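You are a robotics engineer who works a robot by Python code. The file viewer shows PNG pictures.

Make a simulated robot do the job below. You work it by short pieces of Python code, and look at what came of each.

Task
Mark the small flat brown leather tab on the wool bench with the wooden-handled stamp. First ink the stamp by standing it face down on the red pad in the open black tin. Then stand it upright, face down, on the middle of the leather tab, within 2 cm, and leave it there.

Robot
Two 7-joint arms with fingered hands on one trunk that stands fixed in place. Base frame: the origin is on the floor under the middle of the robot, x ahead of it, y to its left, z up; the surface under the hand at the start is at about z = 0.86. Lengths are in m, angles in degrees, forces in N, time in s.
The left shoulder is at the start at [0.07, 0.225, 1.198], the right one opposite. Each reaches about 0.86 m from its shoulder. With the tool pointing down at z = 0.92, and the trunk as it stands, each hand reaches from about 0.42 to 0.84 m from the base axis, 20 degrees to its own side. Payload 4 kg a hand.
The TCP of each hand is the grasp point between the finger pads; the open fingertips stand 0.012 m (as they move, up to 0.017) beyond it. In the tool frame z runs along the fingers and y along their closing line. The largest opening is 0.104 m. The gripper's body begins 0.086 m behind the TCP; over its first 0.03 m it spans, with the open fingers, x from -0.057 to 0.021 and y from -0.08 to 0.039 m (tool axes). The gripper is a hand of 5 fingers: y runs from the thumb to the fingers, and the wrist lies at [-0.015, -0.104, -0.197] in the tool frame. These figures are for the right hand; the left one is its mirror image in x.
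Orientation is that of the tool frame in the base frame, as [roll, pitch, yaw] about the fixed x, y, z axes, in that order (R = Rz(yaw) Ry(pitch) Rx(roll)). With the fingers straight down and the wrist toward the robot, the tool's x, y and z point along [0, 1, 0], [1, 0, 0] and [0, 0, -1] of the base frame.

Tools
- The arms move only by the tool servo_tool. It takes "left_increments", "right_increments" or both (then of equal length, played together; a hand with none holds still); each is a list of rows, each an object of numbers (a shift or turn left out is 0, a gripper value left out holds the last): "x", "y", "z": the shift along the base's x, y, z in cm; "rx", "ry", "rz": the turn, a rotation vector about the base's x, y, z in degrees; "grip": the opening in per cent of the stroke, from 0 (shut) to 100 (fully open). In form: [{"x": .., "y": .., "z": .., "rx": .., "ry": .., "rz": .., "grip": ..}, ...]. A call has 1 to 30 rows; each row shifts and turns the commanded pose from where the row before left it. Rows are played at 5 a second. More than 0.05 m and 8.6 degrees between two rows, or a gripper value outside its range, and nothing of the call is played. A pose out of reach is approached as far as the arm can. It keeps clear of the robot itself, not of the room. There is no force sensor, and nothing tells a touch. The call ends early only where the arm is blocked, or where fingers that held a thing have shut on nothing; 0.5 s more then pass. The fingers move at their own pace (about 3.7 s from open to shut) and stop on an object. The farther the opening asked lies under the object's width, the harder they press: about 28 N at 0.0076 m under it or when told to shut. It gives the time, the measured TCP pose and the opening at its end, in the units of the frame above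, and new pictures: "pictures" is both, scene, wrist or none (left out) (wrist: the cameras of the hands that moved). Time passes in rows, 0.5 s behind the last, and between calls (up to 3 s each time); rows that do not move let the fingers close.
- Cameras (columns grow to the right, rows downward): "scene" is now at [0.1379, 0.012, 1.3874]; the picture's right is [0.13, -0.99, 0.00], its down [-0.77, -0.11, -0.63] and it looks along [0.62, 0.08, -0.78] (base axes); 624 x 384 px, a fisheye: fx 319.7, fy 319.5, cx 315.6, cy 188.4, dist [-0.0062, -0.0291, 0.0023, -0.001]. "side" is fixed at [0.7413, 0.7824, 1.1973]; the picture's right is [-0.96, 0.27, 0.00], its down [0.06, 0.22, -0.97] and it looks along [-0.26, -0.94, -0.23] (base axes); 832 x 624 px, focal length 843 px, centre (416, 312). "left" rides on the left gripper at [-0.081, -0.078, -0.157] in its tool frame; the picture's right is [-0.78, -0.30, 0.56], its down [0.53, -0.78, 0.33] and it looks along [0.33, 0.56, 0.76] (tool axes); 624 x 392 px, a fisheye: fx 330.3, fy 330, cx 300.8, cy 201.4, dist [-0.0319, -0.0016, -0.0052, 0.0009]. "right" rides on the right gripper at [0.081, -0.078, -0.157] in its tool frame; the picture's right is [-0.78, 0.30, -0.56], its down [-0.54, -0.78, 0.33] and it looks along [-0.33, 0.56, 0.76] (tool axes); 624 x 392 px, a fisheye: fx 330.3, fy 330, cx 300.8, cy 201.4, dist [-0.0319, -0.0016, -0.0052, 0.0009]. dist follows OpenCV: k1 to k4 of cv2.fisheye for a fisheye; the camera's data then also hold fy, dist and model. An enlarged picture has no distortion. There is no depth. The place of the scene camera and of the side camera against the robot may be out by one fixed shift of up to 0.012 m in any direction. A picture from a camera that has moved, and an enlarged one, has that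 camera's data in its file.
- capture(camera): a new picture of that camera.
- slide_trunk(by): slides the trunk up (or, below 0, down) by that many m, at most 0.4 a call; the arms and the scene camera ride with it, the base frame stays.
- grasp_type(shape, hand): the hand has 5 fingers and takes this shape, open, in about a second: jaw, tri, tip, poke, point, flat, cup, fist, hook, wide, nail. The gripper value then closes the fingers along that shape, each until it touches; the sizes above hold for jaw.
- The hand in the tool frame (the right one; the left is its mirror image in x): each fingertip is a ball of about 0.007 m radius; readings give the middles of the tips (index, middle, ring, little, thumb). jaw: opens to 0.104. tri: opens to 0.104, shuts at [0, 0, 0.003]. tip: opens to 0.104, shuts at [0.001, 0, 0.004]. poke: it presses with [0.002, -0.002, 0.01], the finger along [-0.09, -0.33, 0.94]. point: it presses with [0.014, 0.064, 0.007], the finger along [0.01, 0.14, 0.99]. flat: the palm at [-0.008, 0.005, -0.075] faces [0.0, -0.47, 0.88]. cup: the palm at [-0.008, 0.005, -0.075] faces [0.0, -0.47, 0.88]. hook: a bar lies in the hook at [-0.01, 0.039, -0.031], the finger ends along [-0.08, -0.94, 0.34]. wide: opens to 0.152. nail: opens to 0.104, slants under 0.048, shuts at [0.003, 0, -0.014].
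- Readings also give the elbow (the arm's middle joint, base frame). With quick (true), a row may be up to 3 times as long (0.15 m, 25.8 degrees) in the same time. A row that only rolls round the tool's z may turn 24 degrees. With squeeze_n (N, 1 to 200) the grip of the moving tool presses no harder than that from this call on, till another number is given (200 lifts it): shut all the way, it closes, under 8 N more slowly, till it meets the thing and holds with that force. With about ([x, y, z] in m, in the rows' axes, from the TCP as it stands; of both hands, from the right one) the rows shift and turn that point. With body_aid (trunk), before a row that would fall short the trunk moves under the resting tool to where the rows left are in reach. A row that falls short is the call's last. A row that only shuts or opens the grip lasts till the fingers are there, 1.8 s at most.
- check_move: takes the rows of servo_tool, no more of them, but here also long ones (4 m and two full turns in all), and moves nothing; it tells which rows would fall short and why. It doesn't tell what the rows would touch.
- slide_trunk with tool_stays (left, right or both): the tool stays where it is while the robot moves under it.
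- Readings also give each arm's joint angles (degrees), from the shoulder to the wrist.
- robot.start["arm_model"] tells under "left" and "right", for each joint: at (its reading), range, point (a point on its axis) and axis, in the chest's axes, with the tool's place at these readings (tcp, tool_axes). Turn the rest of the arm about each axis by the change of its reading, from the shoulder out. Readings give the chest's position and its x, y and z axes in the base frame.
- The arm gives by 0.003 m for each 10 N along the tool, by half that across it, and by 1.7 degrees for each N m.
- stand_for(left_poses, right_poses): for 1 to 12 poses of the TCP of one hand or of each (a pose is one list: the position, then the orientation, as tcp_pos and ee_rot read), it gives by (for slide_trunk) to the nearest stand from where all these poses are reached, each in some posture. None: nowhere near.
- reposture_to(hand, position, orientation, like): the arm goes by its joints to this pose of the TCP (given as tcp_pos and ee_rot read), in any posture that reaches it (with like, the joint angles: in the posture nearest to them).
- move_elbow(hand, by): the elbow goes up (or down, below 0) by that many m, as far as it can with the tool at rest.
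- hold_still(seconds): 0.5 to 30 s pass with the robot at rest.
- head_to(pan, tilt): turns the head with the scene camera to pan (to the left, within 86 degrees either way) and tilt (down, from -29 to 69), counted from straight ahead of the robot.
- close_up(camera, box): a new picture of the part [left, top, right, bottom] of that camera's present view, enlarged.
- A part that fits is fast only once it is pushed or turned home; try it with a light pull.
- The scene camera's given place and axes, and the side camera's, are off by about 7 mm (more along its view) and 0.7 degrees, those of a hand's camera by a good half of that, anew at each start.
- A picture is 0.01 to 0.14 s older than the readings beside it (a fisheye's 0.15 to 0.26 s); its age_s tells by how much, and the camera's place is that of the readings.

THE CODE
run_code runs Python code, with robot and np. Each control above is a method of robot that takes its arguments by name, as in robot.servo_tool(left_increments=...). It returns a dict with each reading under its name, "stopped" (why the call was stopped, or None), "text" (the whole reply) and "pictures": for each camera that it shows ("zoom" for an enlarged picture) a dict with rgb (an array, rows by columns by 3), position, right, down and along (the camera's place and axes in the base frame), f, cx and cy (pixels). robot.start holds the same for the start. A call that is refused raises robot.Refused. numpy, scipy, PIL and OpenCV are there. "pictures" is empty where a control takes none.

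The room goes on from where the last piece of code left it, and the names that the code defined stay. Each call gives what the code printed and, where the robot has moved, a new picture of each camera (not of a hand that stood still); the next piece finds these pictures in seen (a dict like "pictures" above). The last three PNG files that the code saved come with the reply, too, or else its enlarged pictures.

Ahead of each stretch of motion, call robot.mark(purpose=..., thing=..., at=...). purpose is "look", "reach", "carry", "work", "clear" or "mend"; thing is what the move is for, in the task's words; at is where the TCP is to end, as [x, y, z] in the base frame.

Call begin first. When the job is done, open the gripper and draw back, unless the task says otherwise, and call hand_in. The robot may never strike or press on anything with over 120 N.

Request:
begin()

```text
The code runs in /workdir/runs/start0.
t: 0.0
left_tcp_pos: [0.5322, 0.2342, 1.1157]
left_ee_rot: [-179.9, 0.0, 90.0]
left_width: 0.104
left_shape: jaw
left_fingertips: [[-0.006, 0.0577, 0.0031], [0.0104, 0.0595, 0.0035], [0.0272, 0.0602, -0.0003], [0.0427, 0.057, -0.0196], [0.0, -0.0582, 0.0021]]
left_joint angles: [62.3, 40.5, -29.5, 115.2, 50.9, -111.6, 41.5]
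left_elbow: [0.3051, 0.4322, 1.0958]
right_tcp_pos: [0.5799, -0.1914, 1.078]
right_ee_rot: [180.0, 0.0, 90.1]
right_width: 0.1036
right_shape: jaw
right_fingertips: [[0.0057, 0.0584, 0.003], [-0.0113, 0.0594, 0.0038], [-0.028, 0.0593, 0.0002], [-0.0429, 0.0567, -0.0186], [-0.0004, -0.0586, 0.0017]]
right_joint angles: [68.9, 39.4, -47.3, 107.0, 49.8, -99.0, 47.5]
right_elbow: [0.3216, -0.4225, 1.1158]
trunk travel left (down, up): [-0.693, 0.247]
chest position: [0.0005, -0.0011, 1.1979]
chest axes: [[1.0, 0.0, -0.0002], [0.0, 1.0, 0.0], [0.0002, 0.0, 1.0]]
head pan, tilt: [7.7, 51.3]
at 0 s; pictures: scene, right, left, side
```

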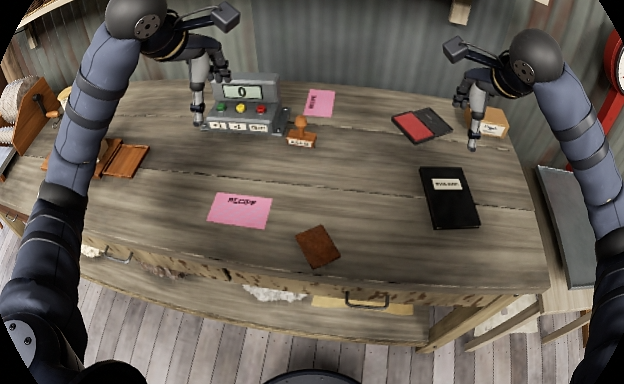

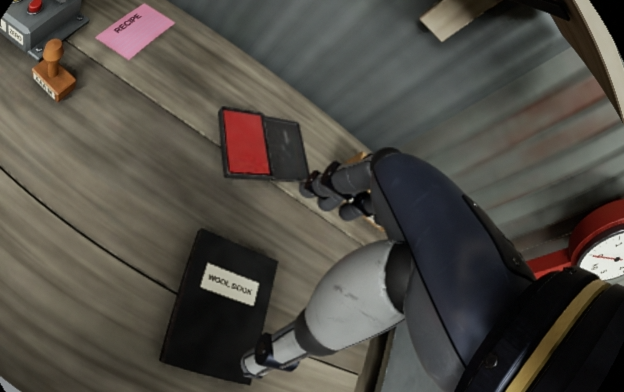

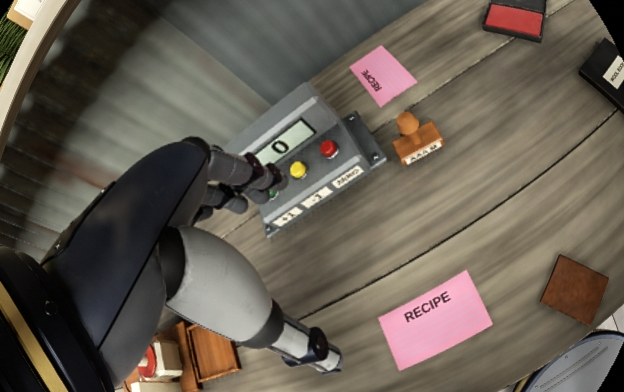

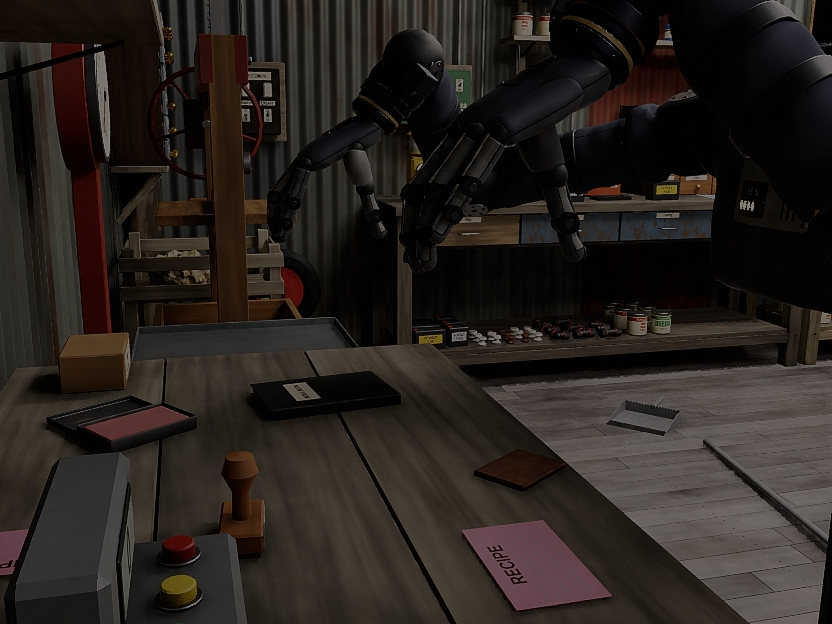

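```python
import cv2, pickle
from PIL import Image
st=robot.start
print(st.keys())
for k,p in st['pictures'].items():
    print(k,{a:(b if a!='rgb' else b.shape) for a,b in p.items()})
print(st['arm_model'])
Z={}
def zoom(name,cam,box):
    r=robot.close_up(camera=cam,box=box)
    p=r['pictures']['zoom']; Z[name]=p
    print(name,{a:(b if a!='rgb' else b.shape) for a,b in p.items()})
    return p
def save(p,name,gamma=1.0):
    im=(255*(p['rgb']/255.)**gamma).astype(np.uint8)
    Image.fromarray(im).save(name+'.png')
save(zoom('side_stamp','side',[170,440,330,570]),'a',0.6)
save(zoom('scene_stamp','scene',[265,100,345,160]),'b')
save(zoom('left_stamp','left',[375,100,465,175]),'c')
```

```text
dict_keys(['stopped', 'text', 't', 'left_tcp_pos', 'left_ee_rot', 'left_width', 'left_shape', 'left_fingertips', 'left_joint angles', 'left_elbow', 'right_tcp_pos', 'right_ee_rot', 'right_width', 'right_shape', 'right_fingertips', 'right_joint angles', 'right_elbow', 'trunk travel left (down, up)', 'chest position', 'chest axes', 'head pan, tilt', 'pictures', 'arm_model'])
scene {'position': array([0.1379, 0.012 , 1.3874]), 'right': array([ 0.1348, -0.9909,  0.    ]), 'down': array([-0.7731, -0.1052, -0.6255]), 'along': array([ 0.6198,  0.0843, -0.7802]), 'f': 319.7, 'cx': 315.6, 'cy': 188.4, 'fy': 319.5, 'dist': array([-0.0062, -0.0291,  0.0023, -0.001 ]), 'model': 'fisheye', 'age_s': 0.23, 'rgb': (384, 624, 3)}
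right {'position': array([ 0.5003, -0.1099,  1.2353]), 'right': array([ 0.296 , -0.7758,  0.5572]), 'down': array([-0.7764, -0.5352, -0.3327]), 'along': array([ 0.5564, -0.3342, -0.7608]), 'f': 330.3, 'cx': 300.8, 'cy': 201.4, 'fy': 330.0, 'dist': array([-0.0319, -0.0016, -0.0052,  0.0009]), 'model': 'fisheye', 'age_s': 0.229, 'rgb': (392, 624, 3)}
left {'position': array([0.4551, 0.153 , 1.2724]), 'right': array([-0.2967, -0.7765, -0.556 ]), 'down': array([-0.7775,  0.5345, -0.3315]), 'along': array([ 0.5546,  0.3339, -0.7622]), 'f': 330.3, 'cx': 300.8, 'cy': 201.4, 'fy': 330.0, 'dist': array([-0.0319, -0.0016, -0.0052,  0.0009]), 'model': 'fisheye', 'age_s': 0.172, 'rgb': (392, 624, 3)}
side {'position': array([0.7413, 0.7824, 1.1973]), 'right': array([-0.9639,  0.2662,  0.    ]), 'down': array([ 0.06  ,  0.2171, -0.9743]), 'along': array([-0.2594, -0.9391, -0.2253]), 'f': 842.7, 'cx': 416.0, 'cy': 312.0, 'age_s': 0.033, 'rgb': (624, 832, 3)}
{'left': {'at': [62.29, 40.51, -29.5, 115.21, 50.88, -111.58, 41.45], 'range': [[-66.0, 170.0], [-23.0, 147.0], [-147.0, 147.0], [2.0, 144.0], [-164.0, 164.0], [-115.0, 115.0], [-172.0, 172.0]], 'point': [[0.0698, 0.155, 0.0001], [0.0698, 0.225, 0.0001], [0.1364, 0.2893, -0.0349], [0.3057, 0.4318, -0.1041], [0.357, 0.3793, -0.0345], [0.4277, 0.2496, 0.1159], [0.4608, 0.2496, 0.0719]], 'axis': [[0.0, -1.0, 0.0], [0.4649, 0.0, 0.8854], [-0.6732, -0.6495, 0.3535], [0.2716, -0.6617, -0.6988], [-0.3355, 0.6155, -0.7132], [-0.5284, -0.7497, -0.3984], [-0.6018, -0.0002, 0.7986]], 'slides': [False, False, False, False, False, False, False], 'tcp': [0.5322, 0.2346, -0.0814], 'tool_axes': [[-0.0004, 1.0, 0.0], [1.0, 0.0004, 0.0], [0.0, 0.0, -1.0]]}, 'right': {'at': [68.95, 39.45, -47.31, 107.04, 49.82, -98.98, 47.52], 'range': [[-66.0, 170.0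], [-23.0, 147.0], [-147.0, 147.0], [2.0, 144.0], [-164.0, 164.0], [-115.0, 115.0], [-172.0, 172.0]], 'point': [[0.0698, -0.155, 0.0001], [0.0698, -0.225, 0.0001], [0.1411, -0.2879, -0.0274], [0.3212, -0.4233, -0.0821], [0.3824, -0.3599, -0.0325], [0.4748, -0.2062, 0.0784], [0.5079, -0.2062, 0.0344]], 'axis': [[0.0, -1.0, 0.0], [-0.3591, 0.0, -0.9333], [0.7207, -0.6354, -0.2773], [-0.1382, -0.5236, 0.8407], [0.4383, 0.7289, 0.526], [0.5895, -0.6748, 0.444], [0.6018, 0.0003, -0.7986]], 'slides': [False, False, False, False, False, False, False], 'tcp': [0.5792, -0.1912, -0.1189], 'tool_axes': [[-0.0007, 1.0, -0.0001], [1.0, 0.0007, 0.0], [0.0, -0.0001, -1.0]]}}
side_stamp {'position': array([0.7413, 0.7824, 1.1973]), 'right': array([-0.9639,  0.2662,  0.    ]), 'down': array([ 0.06  ,  0.2171, -0.9743]), 'along': array([-0.2594, -0.9391, -0.2253]), 'f': 4045.0, 'cx': 1212.8, 'cy': -614.4, 'age_s': 0.033, 'rgb': (624, 832, 3)}
scene_stamp {'position': array([0.1379, 0.012 , 1.3874]), 'right': array([ 0.1348, -0.9909,  0.    ]), 'down': array([-0.7731, -0.1052, -0.6255]), 'along': array([ 0.6198,  0.0843, -0.7802]), 'f': 2327.8, 'cx': 392.4, 'cy': 749.7, 'age_s': 0.23, 'rgb': (624, 624, 3)}
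left_stamp {'position': array([0.4551, 0.153 , 1.2724]), 'right': array([-0.2967, -0.7765, -0.556 ]), 'down': array([-0.7775,  0.5345, -0.3315]), 'along': array([ 0.5546,  0.3339, -0.7622]), 'f': 1825.7, 'cx': -418.6, 'cy': 708.6, 'age_s': 0.172, 'rgb': (624, 624, 3)}
at 0 s; pictures: a.png, b.png, c.png
```

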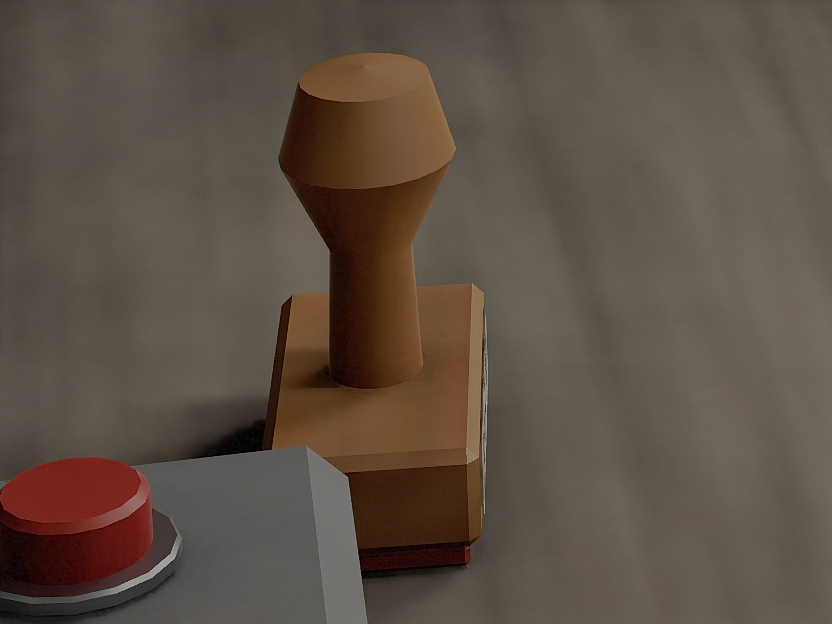

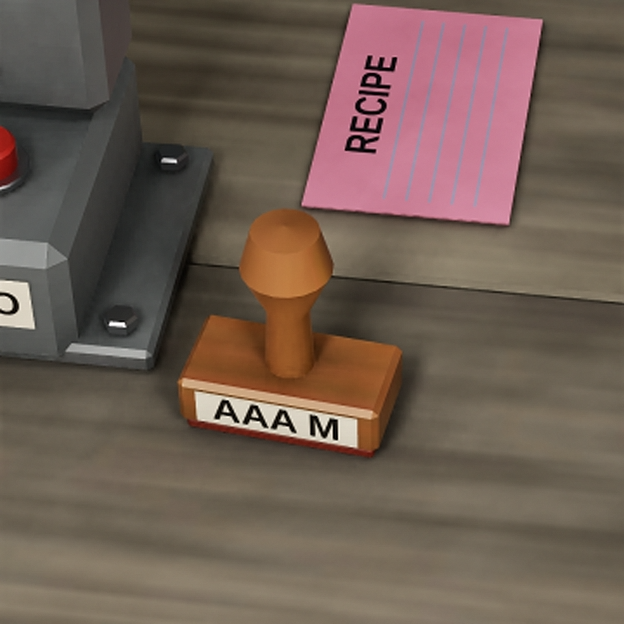

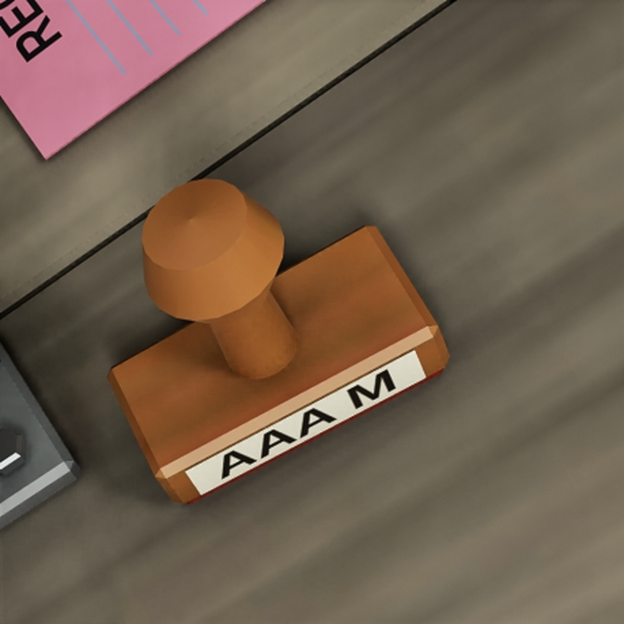

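```python
save(zoom('right_stamp','right',[15,30,95,110]),'a')
save(zoom('right_pad','right',[205,90,320,195]),'b')
save(zoom('scene_pad','scene',[380,95,465,155]),'c')
```

```text
right_stamp {'position': array([ 0.5003, -0.1099,  1.2353]), 'right': array([ 0.296 , -0.7758,  0.5572]), 'down': array([-0.7764, -0.5352, -0.3327]), 'along': array([ 0.5564, -0.3342, -0.7608]), 'f': 829.4, 'cx': 1253.4, 'cy': 828.0, 'age_s': 0.229, 'rgb': (624, 624, 3)}
right_pad {'position': array([ 0.5003, -0.1099,  1.2353]), 'right': array([ 0.296 , -0.7758,  0.5572]), 'down': array([-0.7764, -0.5352, -0.3327]), 'along': array([ 0.5564, -0.3342, -0.7608]), 'f': 1668.7, 'cx': 522.4, 'cy': 632.0, 'age_s': 0.229, 'rgb': (624, 624, 3)}
scene_pad {'position': array([0.1379, 0.012 , 1.3874]), 'right': array([ 0.1348, -0.9909,  0.    ]), 'down': array([-0.7731, -0.1052, -0.6255]), 'along': array([ 0.6198,  0.0843, -0.7802]), 'f': 1956.1, 'cx': -401.3, 'cy': 736.5, 'age_s': 0.23, 'rgb': (624, 624, 3)}
at 0 s; pictures: a.png, b.png, c.png
```

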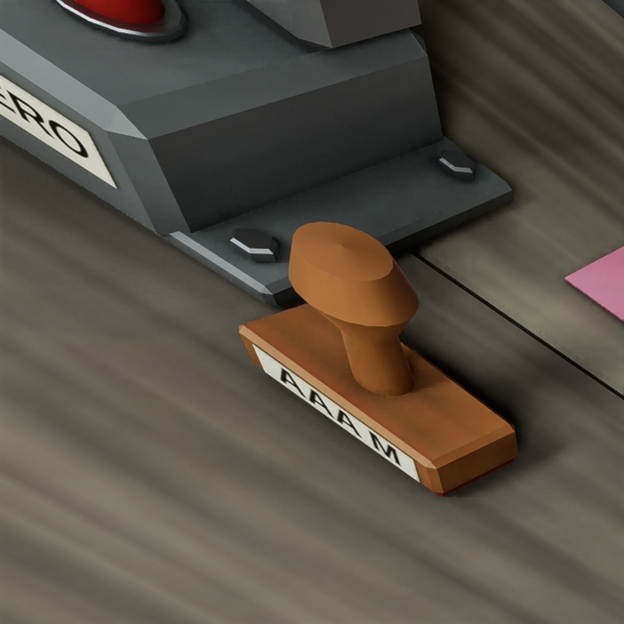

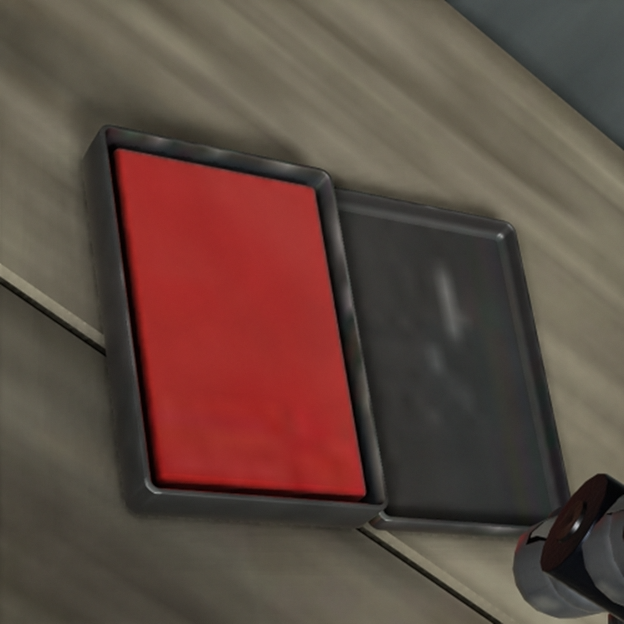

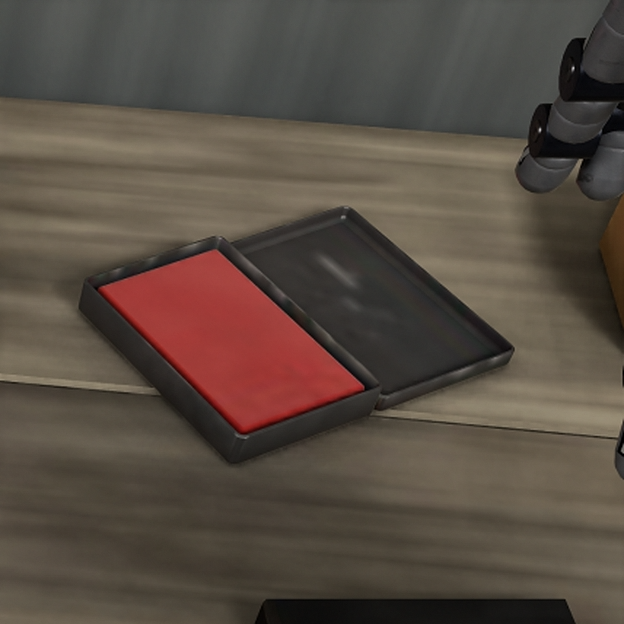

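```python
save(zoom('side_pad','side',[35,370,215,480]),'a',0.6)
save(zoom('side_tab','side',[450,420,590,520]),'b',0.6)
save(zoom('scene_tab','scene',[280,212,356,280]),'c')
```

```text
side_pad {'position': array([0.7413, 0.7824, 1.1973]), 'right': array([-0.9639,  0.2662,  0.    ]), 'down': array([ 0.06  ,  0.2171, -0.9743]), 'along': array([-0.2594, -0.9391, -0.2253]), 'f': 3895.2, 'cx': 1761.1, 'cy': -210.3, 'age_s': 0.033, 'rgb': (624, 832, 3)}
side_tab {'position': array([0.7413, 0.7824, 1.1973]), 'right': array([-0.9639,  0.2662,  0.    ]), 'down': array([ 0.06  ,  0.2171, -0.9743]), 'along': array([-0.2594, -0.9391, -0.2253]), 'f': 5008.1, 'cx': -202.1, 'cy': -627.0, 'age_s': 0.033, 'rgb': (624, 832, 3)}
scene_tab {'position': array([0.1379, 0.012 , 1.3874]), 'right': array([ 0.1348, -0.9909,  0.    ]), 'down': array([-0.7731, -0.1052, -0.6255]), 'along': array([ 0.6198,  0.0843, -0.7802]), 'f': 2327.8, 'cx': 293.6, 'cy': -119.8, 'age_s': 0.23, 'rgb': (624, 624, 3)}
at 0 s; pictures: a.png, b.png, c.png
```

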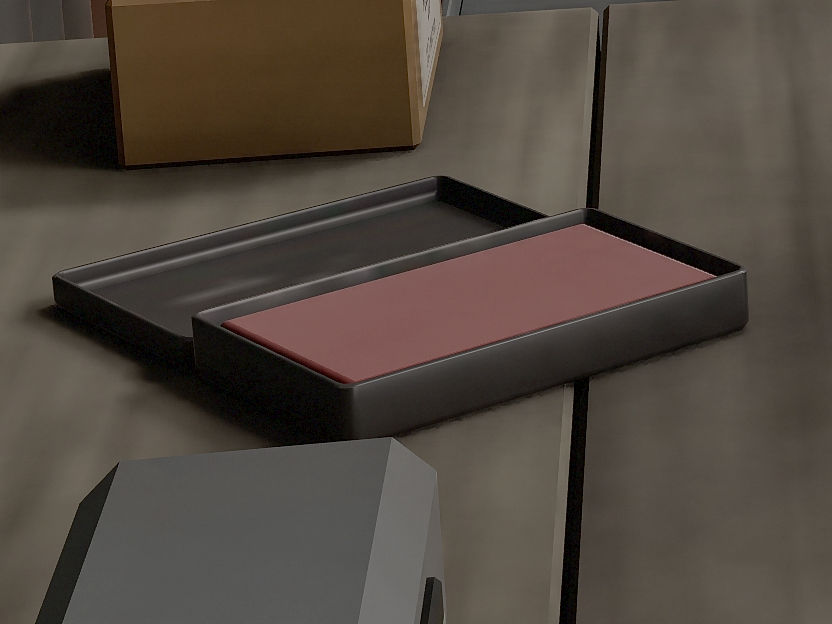

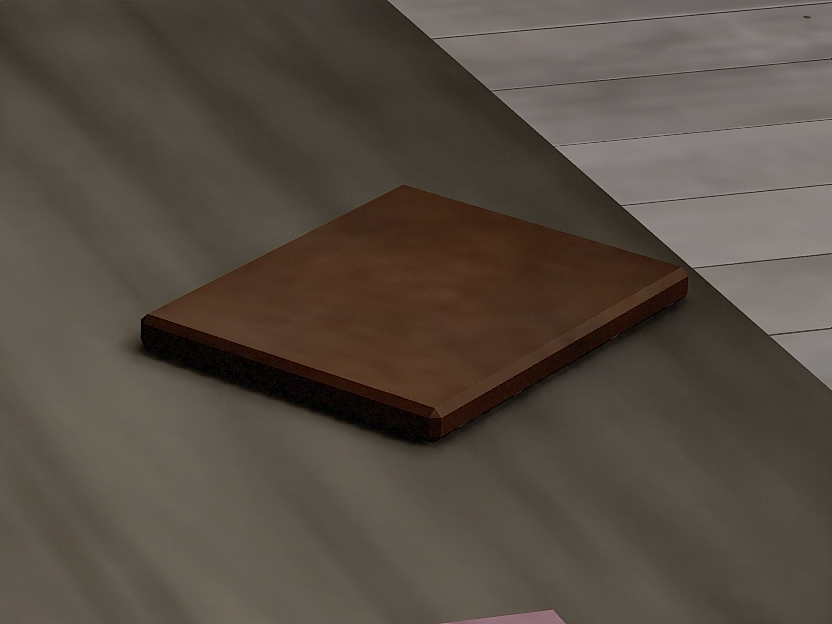

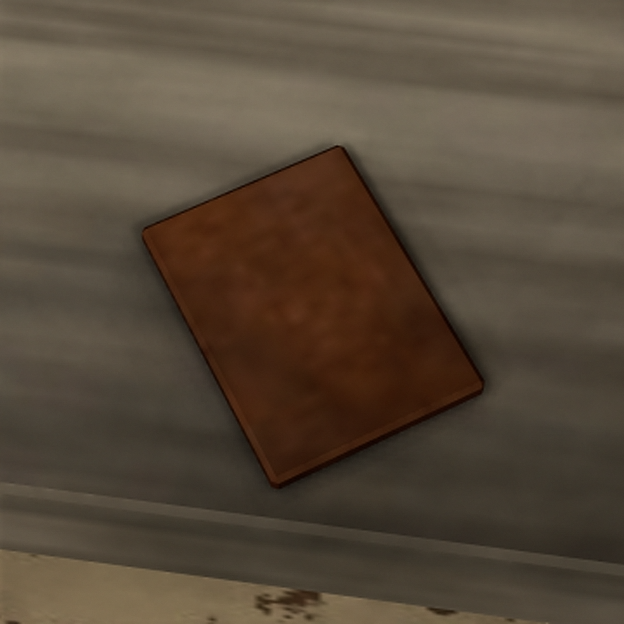

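```python
save(zoom('left_tab','left',[525,240,620,335]),'a')
save(zoom('left_pad','left',[470,0,560,60]),'b')
save(zoom('scene_all','scene',[180,60,500,290]),'c')
```

```text
left_tab {'position': array([0.4551, 0.153 , 1.2724]), 'right': array([-0.2967, -0.7765, -0.556 ]), 'down': array([-0.7775,  0.5345, -0.3315]), 'along': array([ 0.5546,  0.3339, -0.7622]), 'f': 632.8, 'cx': -525.8, 'cy': 25.8, 'age_s': 0.172, 'rgb': (624, 624, 3)}
left_pad {'position': array([0.4551, 0.153 , 1.2724]), 'right': array([-0.2967, -0.7765, -0.556 ]), 'down': array([-0.7775,  0.5345, -0.3315]), 'along': array([ 0.5546,  0.3339, -0.7622]), 'f': 869.1, 'cx': -537.2, 'cy': 987.8, 'age_s': 0.172, 'rgb': (624, 624, 3)}
scene_all {'position': array([0.1379, 0.012 , 1.3874]), 'right': array([ 0.1348, -0.9909,  0.    ]), 'down': array([-0.7731, -0.1052, -0.6255]), 'along': array([ 0.6198,  0.0843, -0.7802]), 'f': 524.9, 'cx': 253.5, 'cy': 341.6, 'age_s': 0.23, 'rgb': (624, 624, 3)}
at 0 s; pictures: a.png, b.png, c.png
```

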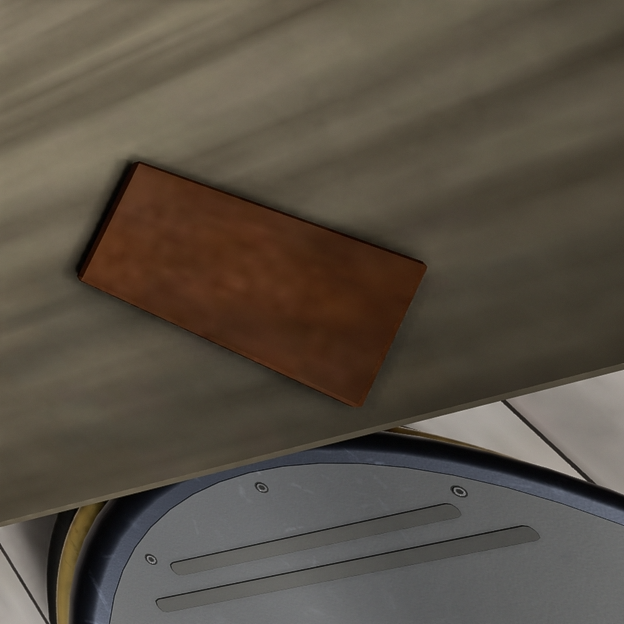

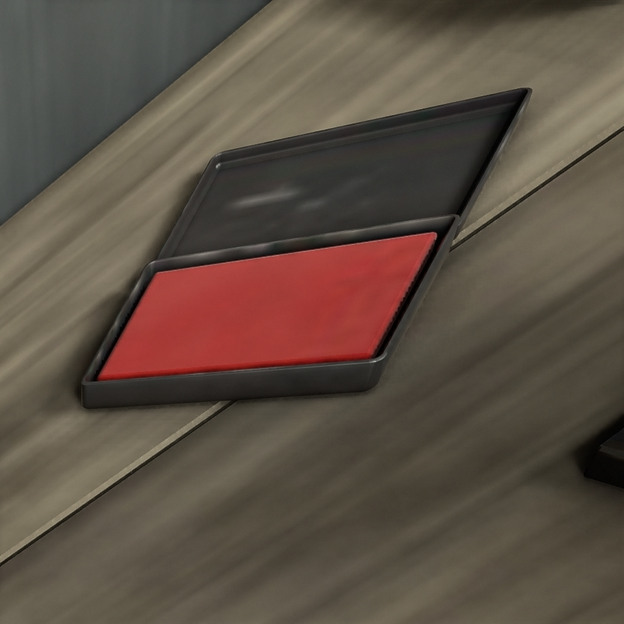

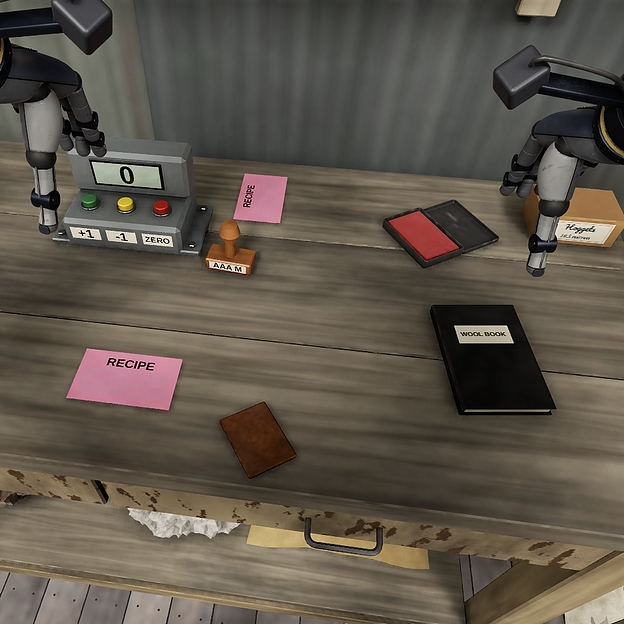

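```python
from scipy.spatial.transform import Rotation as Rot
from scipy.optimize import least_squares
np.set_printoptions(precision=4,suppress=True,linewidth=160)
obs={
'knob':{'side_stamp':(364,68),'scene_stamp':(285,227),'left_stamp':(193,219),'right_stamp':(341,246)},
'bNL':{'side_stamp':(467,447),'scene_stamp':(183,378),'left_stamp':(160,468),'right_stamp':(243,325)},
'bNR':{'side_stamp':(472,284),'scene_stamp':(376,410),'left_stamp':(431,324),'right_stamp':(430,461)},
'bFR':{'side_stamp':(292,295),'scene_stamp':(398,347),'left_stamp':(368,227),'right_stamp':(510,425)},
'bFL':{'scene_stamp':(212,317),'left_stamp':(112,369)},
'rubNL':{'side_stamp':(469,564),'scene_stamp':(189,426)},
'pA':{'scene_pad':(98,288),'right_pad':(116,150),'left_pad':(98,379)},
'pB':{'scene_pad':(217,250),'right_pad':(316,187),'left_pad':(157,273),'side_pad':(224,322)},
'pC':{'scene_pad':(365,387),'right_pad':(366,498),'left_pad':(436,233),'side_pad':(584,224)},
'pD':{'scene_pad':(243,432),'right_pad':(158,484)},
'rA':{'scene_pad':(86,279),'right_pad':(106,127),'left_pad':(83,383),'side_pad':(349,388)},
'rB':{'scene_pad':(218,237),'right_pad':(329,173),'left_pad':(152,262),'side_pad':(195,316)},
'rC':{'scene_pad':(380,388),'right_pad':(383,506),'left_pad':(458,216),'side_pad':(588,209)},
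'rD':{'scene_pad':(241,436),'right_pad':(150,490),'left_pad':(379,361),'side_pad':(745,269)},
'lidB':{'scene_pad':(346,207),'right_pad':(511,223),'left_pad':(217,154),'side_pad':(54,275)},
'lidC':{'scene_pad':(513,348),'left_pad':(530,89),'side_pad':(441,177)},
't1':{'scene_tab':(340,148),'left_tab':(138,164),'side_tab':(150,315)},
't2':{'scene_tab':(147,232),'left_tab':(83,275),'side_tab':(434,407)},
't3':{'scene_tab':(277,479),'left_tab':(359,402),'side_tab':(682,267)},
't4':{'scene_tab':(479,382),'left_tab':(424,265),'side_tab':(404,185)},
}
def camof(n): return n.split('_')[0]
def cam_pose(p,d=None):
    R=np.array([p['right'],p['down'],p['along']]).T
    t=np.array(p['position'])
    if d is not None:
        R=Rot.from_rotvec(d[3:]).as_matrix()@R; t=t+d[:3]
    return R,t
def proj(p,X,d=None):
    R,t=cam_pose(p,d); c=R.T@(np.array(X)-t)
    if p.get('model')=='fisheye':
        r=np.hypot(c[0],c[1]); th=np.arctan2(r,c[2]); k=p['dist']
        td=th*(1+k[0]*th**2+k[1]*th**4+k[2]*th**6+k[3]*th**8)
        return np.array([p['cx']+p['f']*td*c[0]/r,p['cy']+p['fy']*td*c[1]/r])
    return np.array([p['cx']+p['f']*c[0]/c[2],p['cy']+p['f']*c[1]/c[2]])
def ray(p,uv,d=None):
    R,t=cam_pose(p,d); v=R@np.array([(uv[0]-p['cx'])/p['f'],(uv[1]-p['cy'])/p['f'],1]); return t,v/np.linalg.norm(v)
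def tri(o,D=None):
    A=np.zeros((3,3));b=np.zeros(3)
    for n,uv in o.items():
        t,v=ray(Z[n],uv,None if D is None else D[camof(n)]); M=np.eye(3)-np.outer(v,v);A+=M;b+=M@t
    return np.linalg.solve(A,b)
def onz(n,uv,z,D=None):
    t,v=ray(Z[n],uv,None if D is None else D[camof(n)]); return t+v*(z-t[2])/v[2]
cams=['scene','side','left','right']
def BA(obs,known={}):
    names=list(obs)
    x0=np.concatenate([np.zeros(24)]+[known[n][0] if n in known else tri(obs[n]) for n in names])
    def res(x):
        r=[]
        D={c:x[6*i:6*i+6] for i,c in enumerate(cams)}
        for c in cams:
            s=1 if c in('scene','side') else 0.55
            r+=list(D[c][:3]/(0.005*s))+list(D[c][3:]/np.radians(0.45*s))
        for i,n in enumerate(names):
            X=x[24+3*i:27+3*i]
            if n in known: r+=list((X-known[n][0])/known[n][1])
            for v,uv in obs[n].items():
                r+=list((proj(Z[v],X,D[camof(v)])-uv)/2.0)
        return np.array(r)
    s=least_squares(res,x0,x_scale=0.01)
    D={c:s.x[6*i:6*i+6] for i,c in enumerate(cams)}
    P={n:s.x[24+3*i:27+3*i] for i,n in enumerate(names)}
    C=np.linalg.inv(s.jac.T@s.jac)
    for c in cams: print(c,D[c][:3],np.degrees(D[c][3:]))
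    for i,n in enumerate(names):
        print(n,P[n],np.sqrt(np.diag(C))[24+3*i:27+3*i],[int(np.linalg.norm(proj(Z[v],P[n],D[camof(v)])-uv)) for v,uv in obs[n].items()])
    return D,P
D,P=BA(obs)
save(zoom('side_rh','side',[255,150,405,260]),'a',0.5)
save(zoom('side_lh','side',[390,170,600,290]),'b',0.5)
save(zoom('scene_rh','scene',[435,85,505,160]),'c',0.8)
```

```text
scene [ 0.0006 -0.0002  0.0077] [ 0.2015 -0.2899  0.0716]
side [0.0013 0.0001 0.0054] [-0.3161  0.396  -0.2843]
left [-0.0031 -0.0015 -0.0041] [-0.1709  0.0181  0.0756]
right [0.0025 0.0015 0.0001] [ 0.1035 -0.0735 -0.0865]
knob [0.7053 0.1244 0.9397] [0.0024 0.002  0.0027] [0, 0, 1, 0]
bNL [0.6932 0.1579 0.8846] [0.0024 0.0021 0.0029] [0, 0, 1, 1]
bNR [0.6862 0.0943 0.8843] [0.0024 0.0021 0.003 ] [1, 1, 0, 1]
bFR [0.7177 0.091  0.8843] [0.0025 0.0021 0.003 ] [0, 0, 1, 0]
bFL [0.7258 0.1547 0.8829] [0.0033 0.0021 0.0039] [0, 0]
rubNL [0.6935 0.1576 0.8634] [0.0024 0.0022 0.0031] [0, 0]
pA [ 0.8216 -0.1039  0.8766] [0.0033 0.0026 0.0036] [1, 0, 0]
pB [ 0.8547 -0.1544  0.877 ] [0.0033 0.0028 0.0034] [0, 1, 1, 0]
pC [ 0.7737 -0.2078  0.8762] [0.003  0.003  0.0035] [0, 1, 1, 1]
pD [ 0.7383 -0.1573  0.878 ] [0.0033 0.0027 0.0041] [0, 0]
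rA [ 0.8234 -0.0984  0.8788] [0.0031 0.0026 0.0033] [2, 1, 1, 2]
rB [ 0.861  -0.1555  0.8787] [0.0034 0.0028 0.0034] [1, 0, 1, 0]
rC [ 0.7725 -0.213   0.8785] [0.003  0.003  0.0035] [2, 1, 1, 0]
rD [ 0.7352 -0.1561  0.8785] [0.0028 0.0027 0.0034] [0, 0, 1, 0]
lidB [ 0.8999 -0.2141  0.8721] [0.0037 0.0032 0.0036] [0, 1, 1, 0]
lidC [ 0.8116 -0.2724  0.8716] [0.0033 0.0034 0.0037] [0, 0, 0]
t1 [0.4727 0.047  0.8672] [0.0021 0.0021 0.0032] [0, 1, 0]
t2 [0.4411 0.0933 0.8671] [0.0021 0.0021 0.0032] [1, 1, 0]
t3 [0.3773 0.0501 0.8668] [0.0021 0.0021 0.0033] [0, 0, 0]
t4 [0.4092 0.0038 0.8672] [0.0021 0.0022 0.0033] [1, 1, 0]
side_rh {'position': array([0.7413, 0.7824, 1.1973]), 'right': array([-0.9639,  0.2662,  0.    ]), 'down': array([ 0.06  ,  0.2171, -0.9743]), 'along': array([-0.2594, -0.9391, -0.2253]), 'f': 4674.2, 'cx': 893.0, 'cy': 905.5, 'age_s': 0.033, 'rgb': (624, 832, 3)}
side_lh {'position': array([0.7413, 0.7824, 1.1973]), 'right': array([-0.9639,  0.2662,  0.    ]), 'down': array([ 0.06  ,  0.2171, -0.9743]), 'along': array([-0.2594, -0.9391, -0.2253]), 'f': 3338.7, 'cx': 103.0, 'cy': 636.9, 'age_s': 0.033, 'rgb': (624, 832, 3)}
scene_rh {'position': array([0.1379, 0.012 , 1.3874]), 'right': array([ 0.1348, -0.9909,  0.    ]), 'down': array([-0.7731, -0.1052, -0.6255]), 'along': array([ 0.6198,  0.0843, -0.7802]), 'f': 1964.4, 'cx': -773.4, 'cy': 785.7, 'age_s': 0.23, 'rgb': (624, 624, 3)}
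at 0 s; pictures: a.png, b.png, c.png
```

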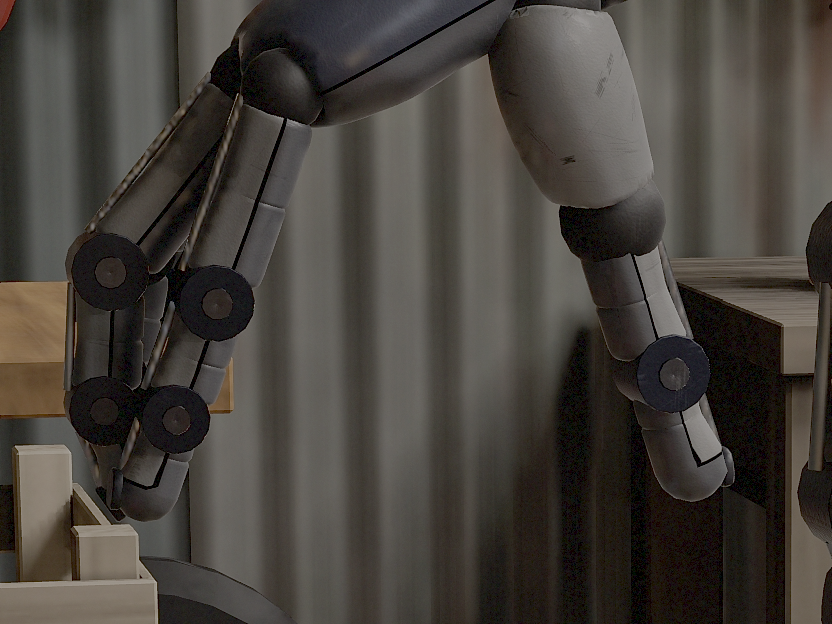

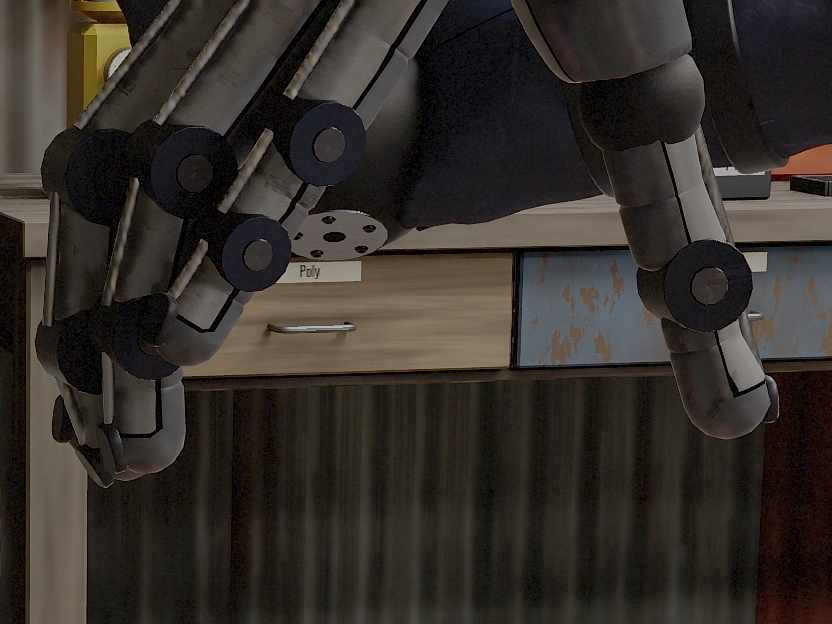

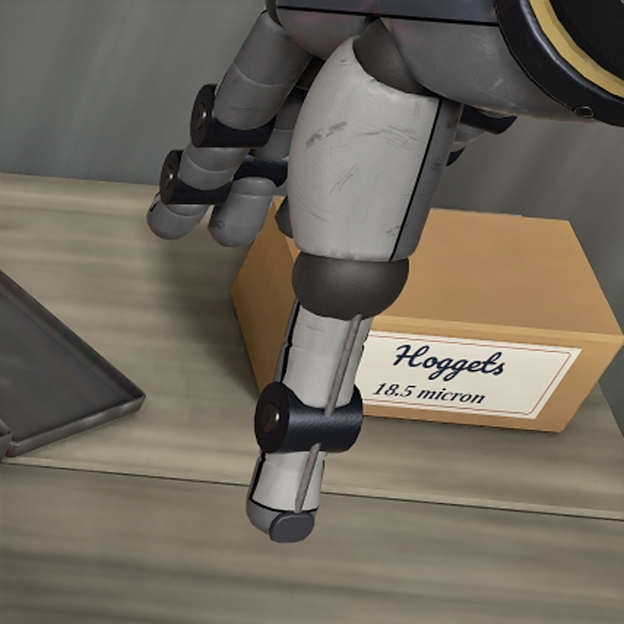

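```python
def Rm(rpy): return Rot.from_euler('xyz',rpy,degrees=True).as_matrix()
def tips(r,h): return np.array(r[h+'_tcp_pos'])+np.array(r[h+'_fingertips'])@Rm(r[h+'_ee_rot']).T
tr,tl=tips(st,'right'),tips(st,'left')
save(zoom('scene_lh','scene',[170,60,245,135]),'c',0.8)
for n,X in [('side_rh',tr[4]),('side_rh',tr[0]),('side_lh',tl[4]),('side_lh',tl[3]),('scene_rh',tr[4]),('scene_rh',tr[0]),('scene_lh',tl[4]),('scene_lh',tl[0])]:
    print(n,proj(Z[n],X),proj(Z[n],X,D[camof(n)]))
obs2=dict(obs)
obs2.update({'rth':{'side_rh':(690,466),'scene_rh':(281,505)},'rix':{'side_rh':(148,488),'scene_rh':(170,217)},'lth':{'side_lh':(725,395)},'lli':{'side_lh':(189,332)}})
known={'rth':(tr[4],0.001),'rix':(tr[0],0.001),'lth':(tl[4],0.001),'lli':(tl[3],0.001)}
D,P=BA(obs2,known)
```

```text
scene_lh {'position': array([0.1379, 0.012 , 1.3874]), 'right': array([ 0.1348, -0.9909,  0.    ]), 'down': array([-0.7731, -0.1052, -0.6255]), 'along': array([ 0.6198,  0.0843, -0.7802]), 'f': 2090.9, 'cx': 1098.4, 'cy': 976.0, 'age_s': 0.23, 'rgb': (624, 624, 3)}
side_rh [671.7452 405.8004] [651.6222 463.4334]
side_rh [124.4665 433.9853] [105.0172 490.0136]
side_lh [721.6025 340.1069] [706.6256 396.1123]
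side_lh [178.9348 267.9505] [167.5435 326.0301]
scene_rh [302.7342 444.8563] [295.1407 480.7332]
scene_rh [189.2122 161.6701] [183.4912 197.3817]
scene_lh [268.5001 444.4131] [285.7958 489.1289]
scene_lh [473.3768 159.6539] [486.682 204.014]
scene [ 0.0032 -0.0021  0.0123] [ 0.0347 -0.1722  0.1989]
side [0.0033 0.0052 0.0078] [-0.2356  0.2503  0.0692]
left [ 0.0003 -0.0026 -0.0036] [-0.2463 -0.155   0.2509]
right [ 0.0066 -0.001   0.0018] [-0.0674 -0.2404 -0.013 ]
knob [0.7118 0.1235 0.9385] [0.0011 0.0012 0.001 ] [0, 0, 1, 0]
bNL [0.6995 0.1571 0.8829] [0.0012 0.0013 0.0011] [0, 0, 1, 1]
bNR [0.6928 0.093  0.8826] [0.0011 0.0012 0.0011] [1, 2, 0, 1]
bFR [0.7246 0.0897 0.8825] [0.0012 0.0012 0.0011] [0, 0, 1, 0]
bFL [0.7328 0.154  0.8808] [0.0024 0.0013 0.0028] [0, 0]
rubNL [0.6998 0.1567 0.8614] [0.0012 0.0015 0.0012] [0, 0]
pA [ 0.8308 -0.107   0.8745] [0.0019 0.0013 0.0019] [0, 0, 0]
pB [ 0.8647 -0.1581  0.8748] [0.0014 0.0014 0.0015] [0, 1, 1, 0]
pC [ 0.783  -0.2124  0.8738] [0.0013 0.0014 0.0014] [0, 2, 1, 1]
pD [ 0.7457 -0.161   0.877 ] [0.0025 0.0014 0.0028] [0, 0]
rA [ 0.8326 -0.1014  0.8767] [0.0014 0.0013 0.0014] [1, 1, 1, 2]
rB [ 0.871  -0.1592  0.8767] [0.0014 0.0014 0.0015] [1, 0, 1, 0]
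rC [ 0.7818 -0.2177  0.8762] [0.0013 0.0014 0.0014] [1, 1, 1, 1]
rD [ 0.7437 -0.16    0.8762] [0.0012 0.0012 0.0013] [1, 1, 1, 0]
lidB [ 0.9108 -0.2186  0.8698] [0.0016 0.0016 0.0016] [0, 1, 1, 0]
lidC [ 0.8218 -0.2779  0.8691] [0.0014 0.0017 0.0015] [1, 0, 0]
t1 [0.4779 0.0446 0.865 ] [0.001  0.0011 0.001 ] [0, 1, 0]
t2 [0.4457 0.0913 0.865 ] [0.001  0.0012 0.001 ] [1, 1, 0]
t3 [0.3817 0.0476 0.8645] [0.001  0.0012 0.0011] [0, 0, 0]
t4 [0.4141 0.0008 0.8648] [0.001  0.0011 0.0011] [1, 1, 0]
rth [ 0.5205 -0.192   1.0756] [0.0007 0.0008 0.0007] [1, 0]
rix [ 0.6374 -0.1849  1.0751] [0.0007 0.0008 0.0007] [1, 1]
lth [0.4741 0.2341 1.1141] [0.0008 0.0009 0.0007] [0]
lli [0.5896 0.2768 1.1349] [0.0007 0.001  0.0007] [0]
at 0 s; pictures: c.png
```

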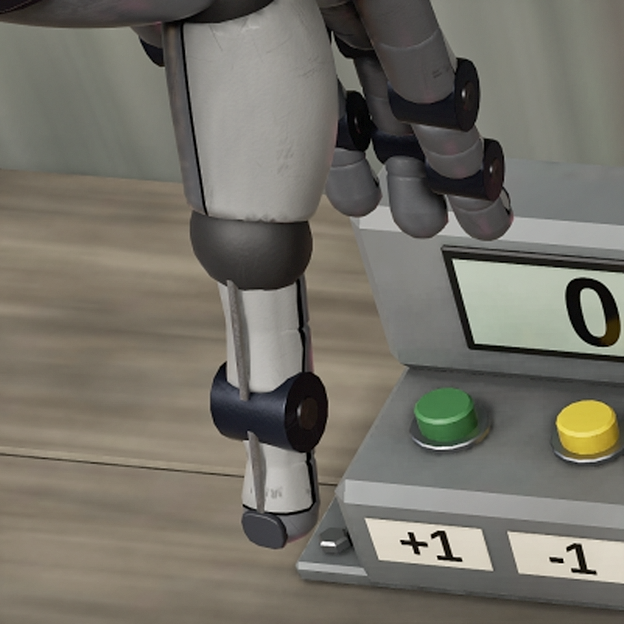

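```python
obs2['lth']['scene_lh']=(279,512); obs2['lix']={'scene_lh':(485,212)}; known['lix']=(tl[0],0.001)
D,P=BA(obs2,known)
c=P['knob']
def onaxis(n,uv,c):
    t,v=ray(Z[n],uv,D[camof(n)]); h=(c-t)*[1,1,0]; h/=np.linalg.norm(h)
    X=t+v*((c-t)@h)/(v@h); return np.linalg.norm((X-c)[:2]).round(4),X[2].round(4)
for uv in [(299,84),(428,68),(279,159),(456,149),(329,249),(413,244),(330,370),(423,362)]: print(uv,onaxis('side_stamp',uv,c))
ang=lambda v:np.degrees(np.arctan2(v[1],v[0]))
print('stamp',ang(P['bNL']-P['bNR']),np.linalg.norm(P['bNL']-P['bNR']),np.linalg.norm(P['bFR']-P['bNR']),(P['bNL']+P['bFR'])/2)
padc=(P['rA']+P['rB']+P['rC']+P['rD'])/4
print('pad',padc,ang(P['rA']-P['rD']),np.linalg.norm(P['pB']-P['pC']),np.linalg.norm(P['pA']-P['pB']))
tabc=(P['t1']+P['t2']+P['t3']+P['t4'])/4
print('tab',tabc,ang(P['t1']-P['t4']),np.linalg.norm(P['t1']-P['t4']),np.linalg.norm(P['t1']-P['t2']))
save(zoom('side_counter','side',[0,420,280,624]),'a',0.5)
save(zoom('scene_counter','scene',[225,60,325,160]),'b',0.8)
save(zoom('left_counter','left',[270,60,450,220]),'c',0.8)
```

```text
scene [ 0.0036 -0.0018  0.0133] [ 0.0544 -0.0747  0.1859]
side [0.0031 0.0061 0.0072] [-0.2611  0.2654  0.0876]
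left [ 0.0002 -0.002  -0.0038] [-0.2606 -0.1503  0.2386]
right [ 0.0064 -0.0008  0.0018] [-0.063  -0.2238 -0.01  ]
knob [0.7117 0.1239 0.9382] [0.0009 0.0008 0.0009] [0, 0, 1, 0]
bNL [0.6994 0.1575 0.8825] [0.001  0.0009 0.001 ] [0, 0, 1, 1]
bNR [0.6927 0.0933 0.8822] [0.001  0.0009 0.001 ] [1, 2, 0, 1]
bFR [0.7245 0.0901 0.8821] [0.001  0.0009 0.001 ] [0, 0, 1, 0]
bFL [0.7326 0.1543 0.8806] [0.0024 0.001  0.0027] [0, 0]
rubNL [0.6997 0.1571 0.861 ] [0.0011 0.0011 0.0011] [0, 0]
pA [ 0.8309 -0.1068  0.874 ] [0.0018 0.0012 0.0018] [0, 0, 0]
pB [ 0.8647 -0.158   0.8744] [0.0013 0.0013 0.0014] [1, 1, 1, 0]
pC [ 0.783  -0.2123  0.8734] [0.0012 0.0014 0.0013] [0, 2, 1, 1]
pD [ 0.7458 -0.1608  0.8765] [0.0024 0.0013 0.0028] [0, 0]
rA [ 0.8326 -0.1012  0.8763] [0.0012 0.0012 0.0013] [1, 1, 1, 2]
rB [ 0.8711 -0.1591  0.8762] [0.0013 0.0013 0.0014] [1, 0, 1, 0]
rC [ 0.7818 -0.2176  0.8757] [0.0012 0.0014 0.0013] [2, 1, 1, 1]
rD [ 0.7437 -0.1599  0.8758] [0.0011 0.0012 0.0012] [0, 1, 1, 1]
lidB [ 0.9109 -0.2185  0.8694] [0.0014 0.0016 0.0016] [1, 1, 1, 0]
lidC [ 0.8218 -0.2778  0.8687] [0.0013 0.0017 0.0015] [0, 0, 0]
t1 [0.4778 0.0451 0.8648] [0.0009 0.0008 0.0009] [1, 1, 0]
t2 [0.4456 0.0918 0.8648] [0.0009 0.0008 0.0009] [1, 1, 0]
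t3 [0.3816 0.048  0.8642] [0.001  0.0009 0.001 ] [0, 0, 0]
t4 [0.414  0.0012 0.8646] [0.0009 0.0008 0.001 ] [1, 1, 0]
rth [ 0.5205 -0.1919  1.0755] [0.0007 0.0007 0.0007] [1, 0]
rix [ 0.6374 -0.1848  1.075 ] [0.0007 0.0007 0.0007] [0, 1]
lth [0.4734 0.2341 1.1135] [0.0007 0.0008 0.0006] [2, 2]
lli [0.5894 0.277  1.1345] [0.0007 0.001  0.0007] [0]
lix [0.5908 0.2276 1.1136] [0.0009 0.0007 0.0008] [1]
(299, 84) (np.float64(0.0108), np.float64(0.936))
(428, 68) (np.float64(0.0108), np.float64(0.9371))
(279, 159) (np.float64(0.0148), np.float64(0.9226))
(456, 149) (np.float64(0.015), np.float64(0.9218))
(329, 249) (np.float64(0.0072), np.float64(0.9053))
(413, 244) (np.float64(0.007), np.float64(0.9049))
(330, 370) (np.float64(0.008), np.float64(0.8828))
(423, 362) (np.float64(0.0079), np.float64(0.8826))
stamp 84.05869125729048 0.06451582209709782 0.03194523348651638 [0.712  0.1238 0.8823]
pad [ 0.8073 -0.1594  0.876 ] 33.4261205578928 0.09814913356133528 0.061322663781713006
tab [0.4297 0.0465 0.8646] 34.5044059627556 0.07744508101809346 0.05675728428919178
side_counter {'position': array([0.7413, 0.7824, 1.1973]), 'right': array([-0.9639,  0.2662,  0.    ]), 'down': array([ 0.06  ,  0.2171, -0.9743]), 'along': array([-0.2594, -0.9391, -0.2253]), 'f': 2504.1, 'cx': 1236.1, 'cy': -303.1, 'age_s': 0.033, 'rgb': (624, 832, 3)}
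scene_counter {'position': array([0.1379, 0.012 , 1.3874]), 'right': array([ 0.1348, -0.9909,  0.    ]), 'down': array([-0.7731, -0.1052, -0.6255]), 'along': array([ 0.6198,  0.0843, -0.7802]), 'f': 1783.7, 'cx': 560.1, 'cy': 783.2, 'age_s': 0.23, 'rgb': (624, 624, 3)}
left_counter {'position': array([0.4551, 0.153 , 1.2724]), 'right': array([-0.2967, -0.7765, -0.556 ]), 'down': array([-0.7775,  0.5345, -0.3315]), 'along': array([ 0.5546,  0.3339, -0.7622]), 'f': 989.9, 'cx': 99.3, 'cy': 530.3, 'age_s': 0.172, 'rgb': (624, 624, 3)}
at 0 s; pictures: a.png, b.png, c.png
```

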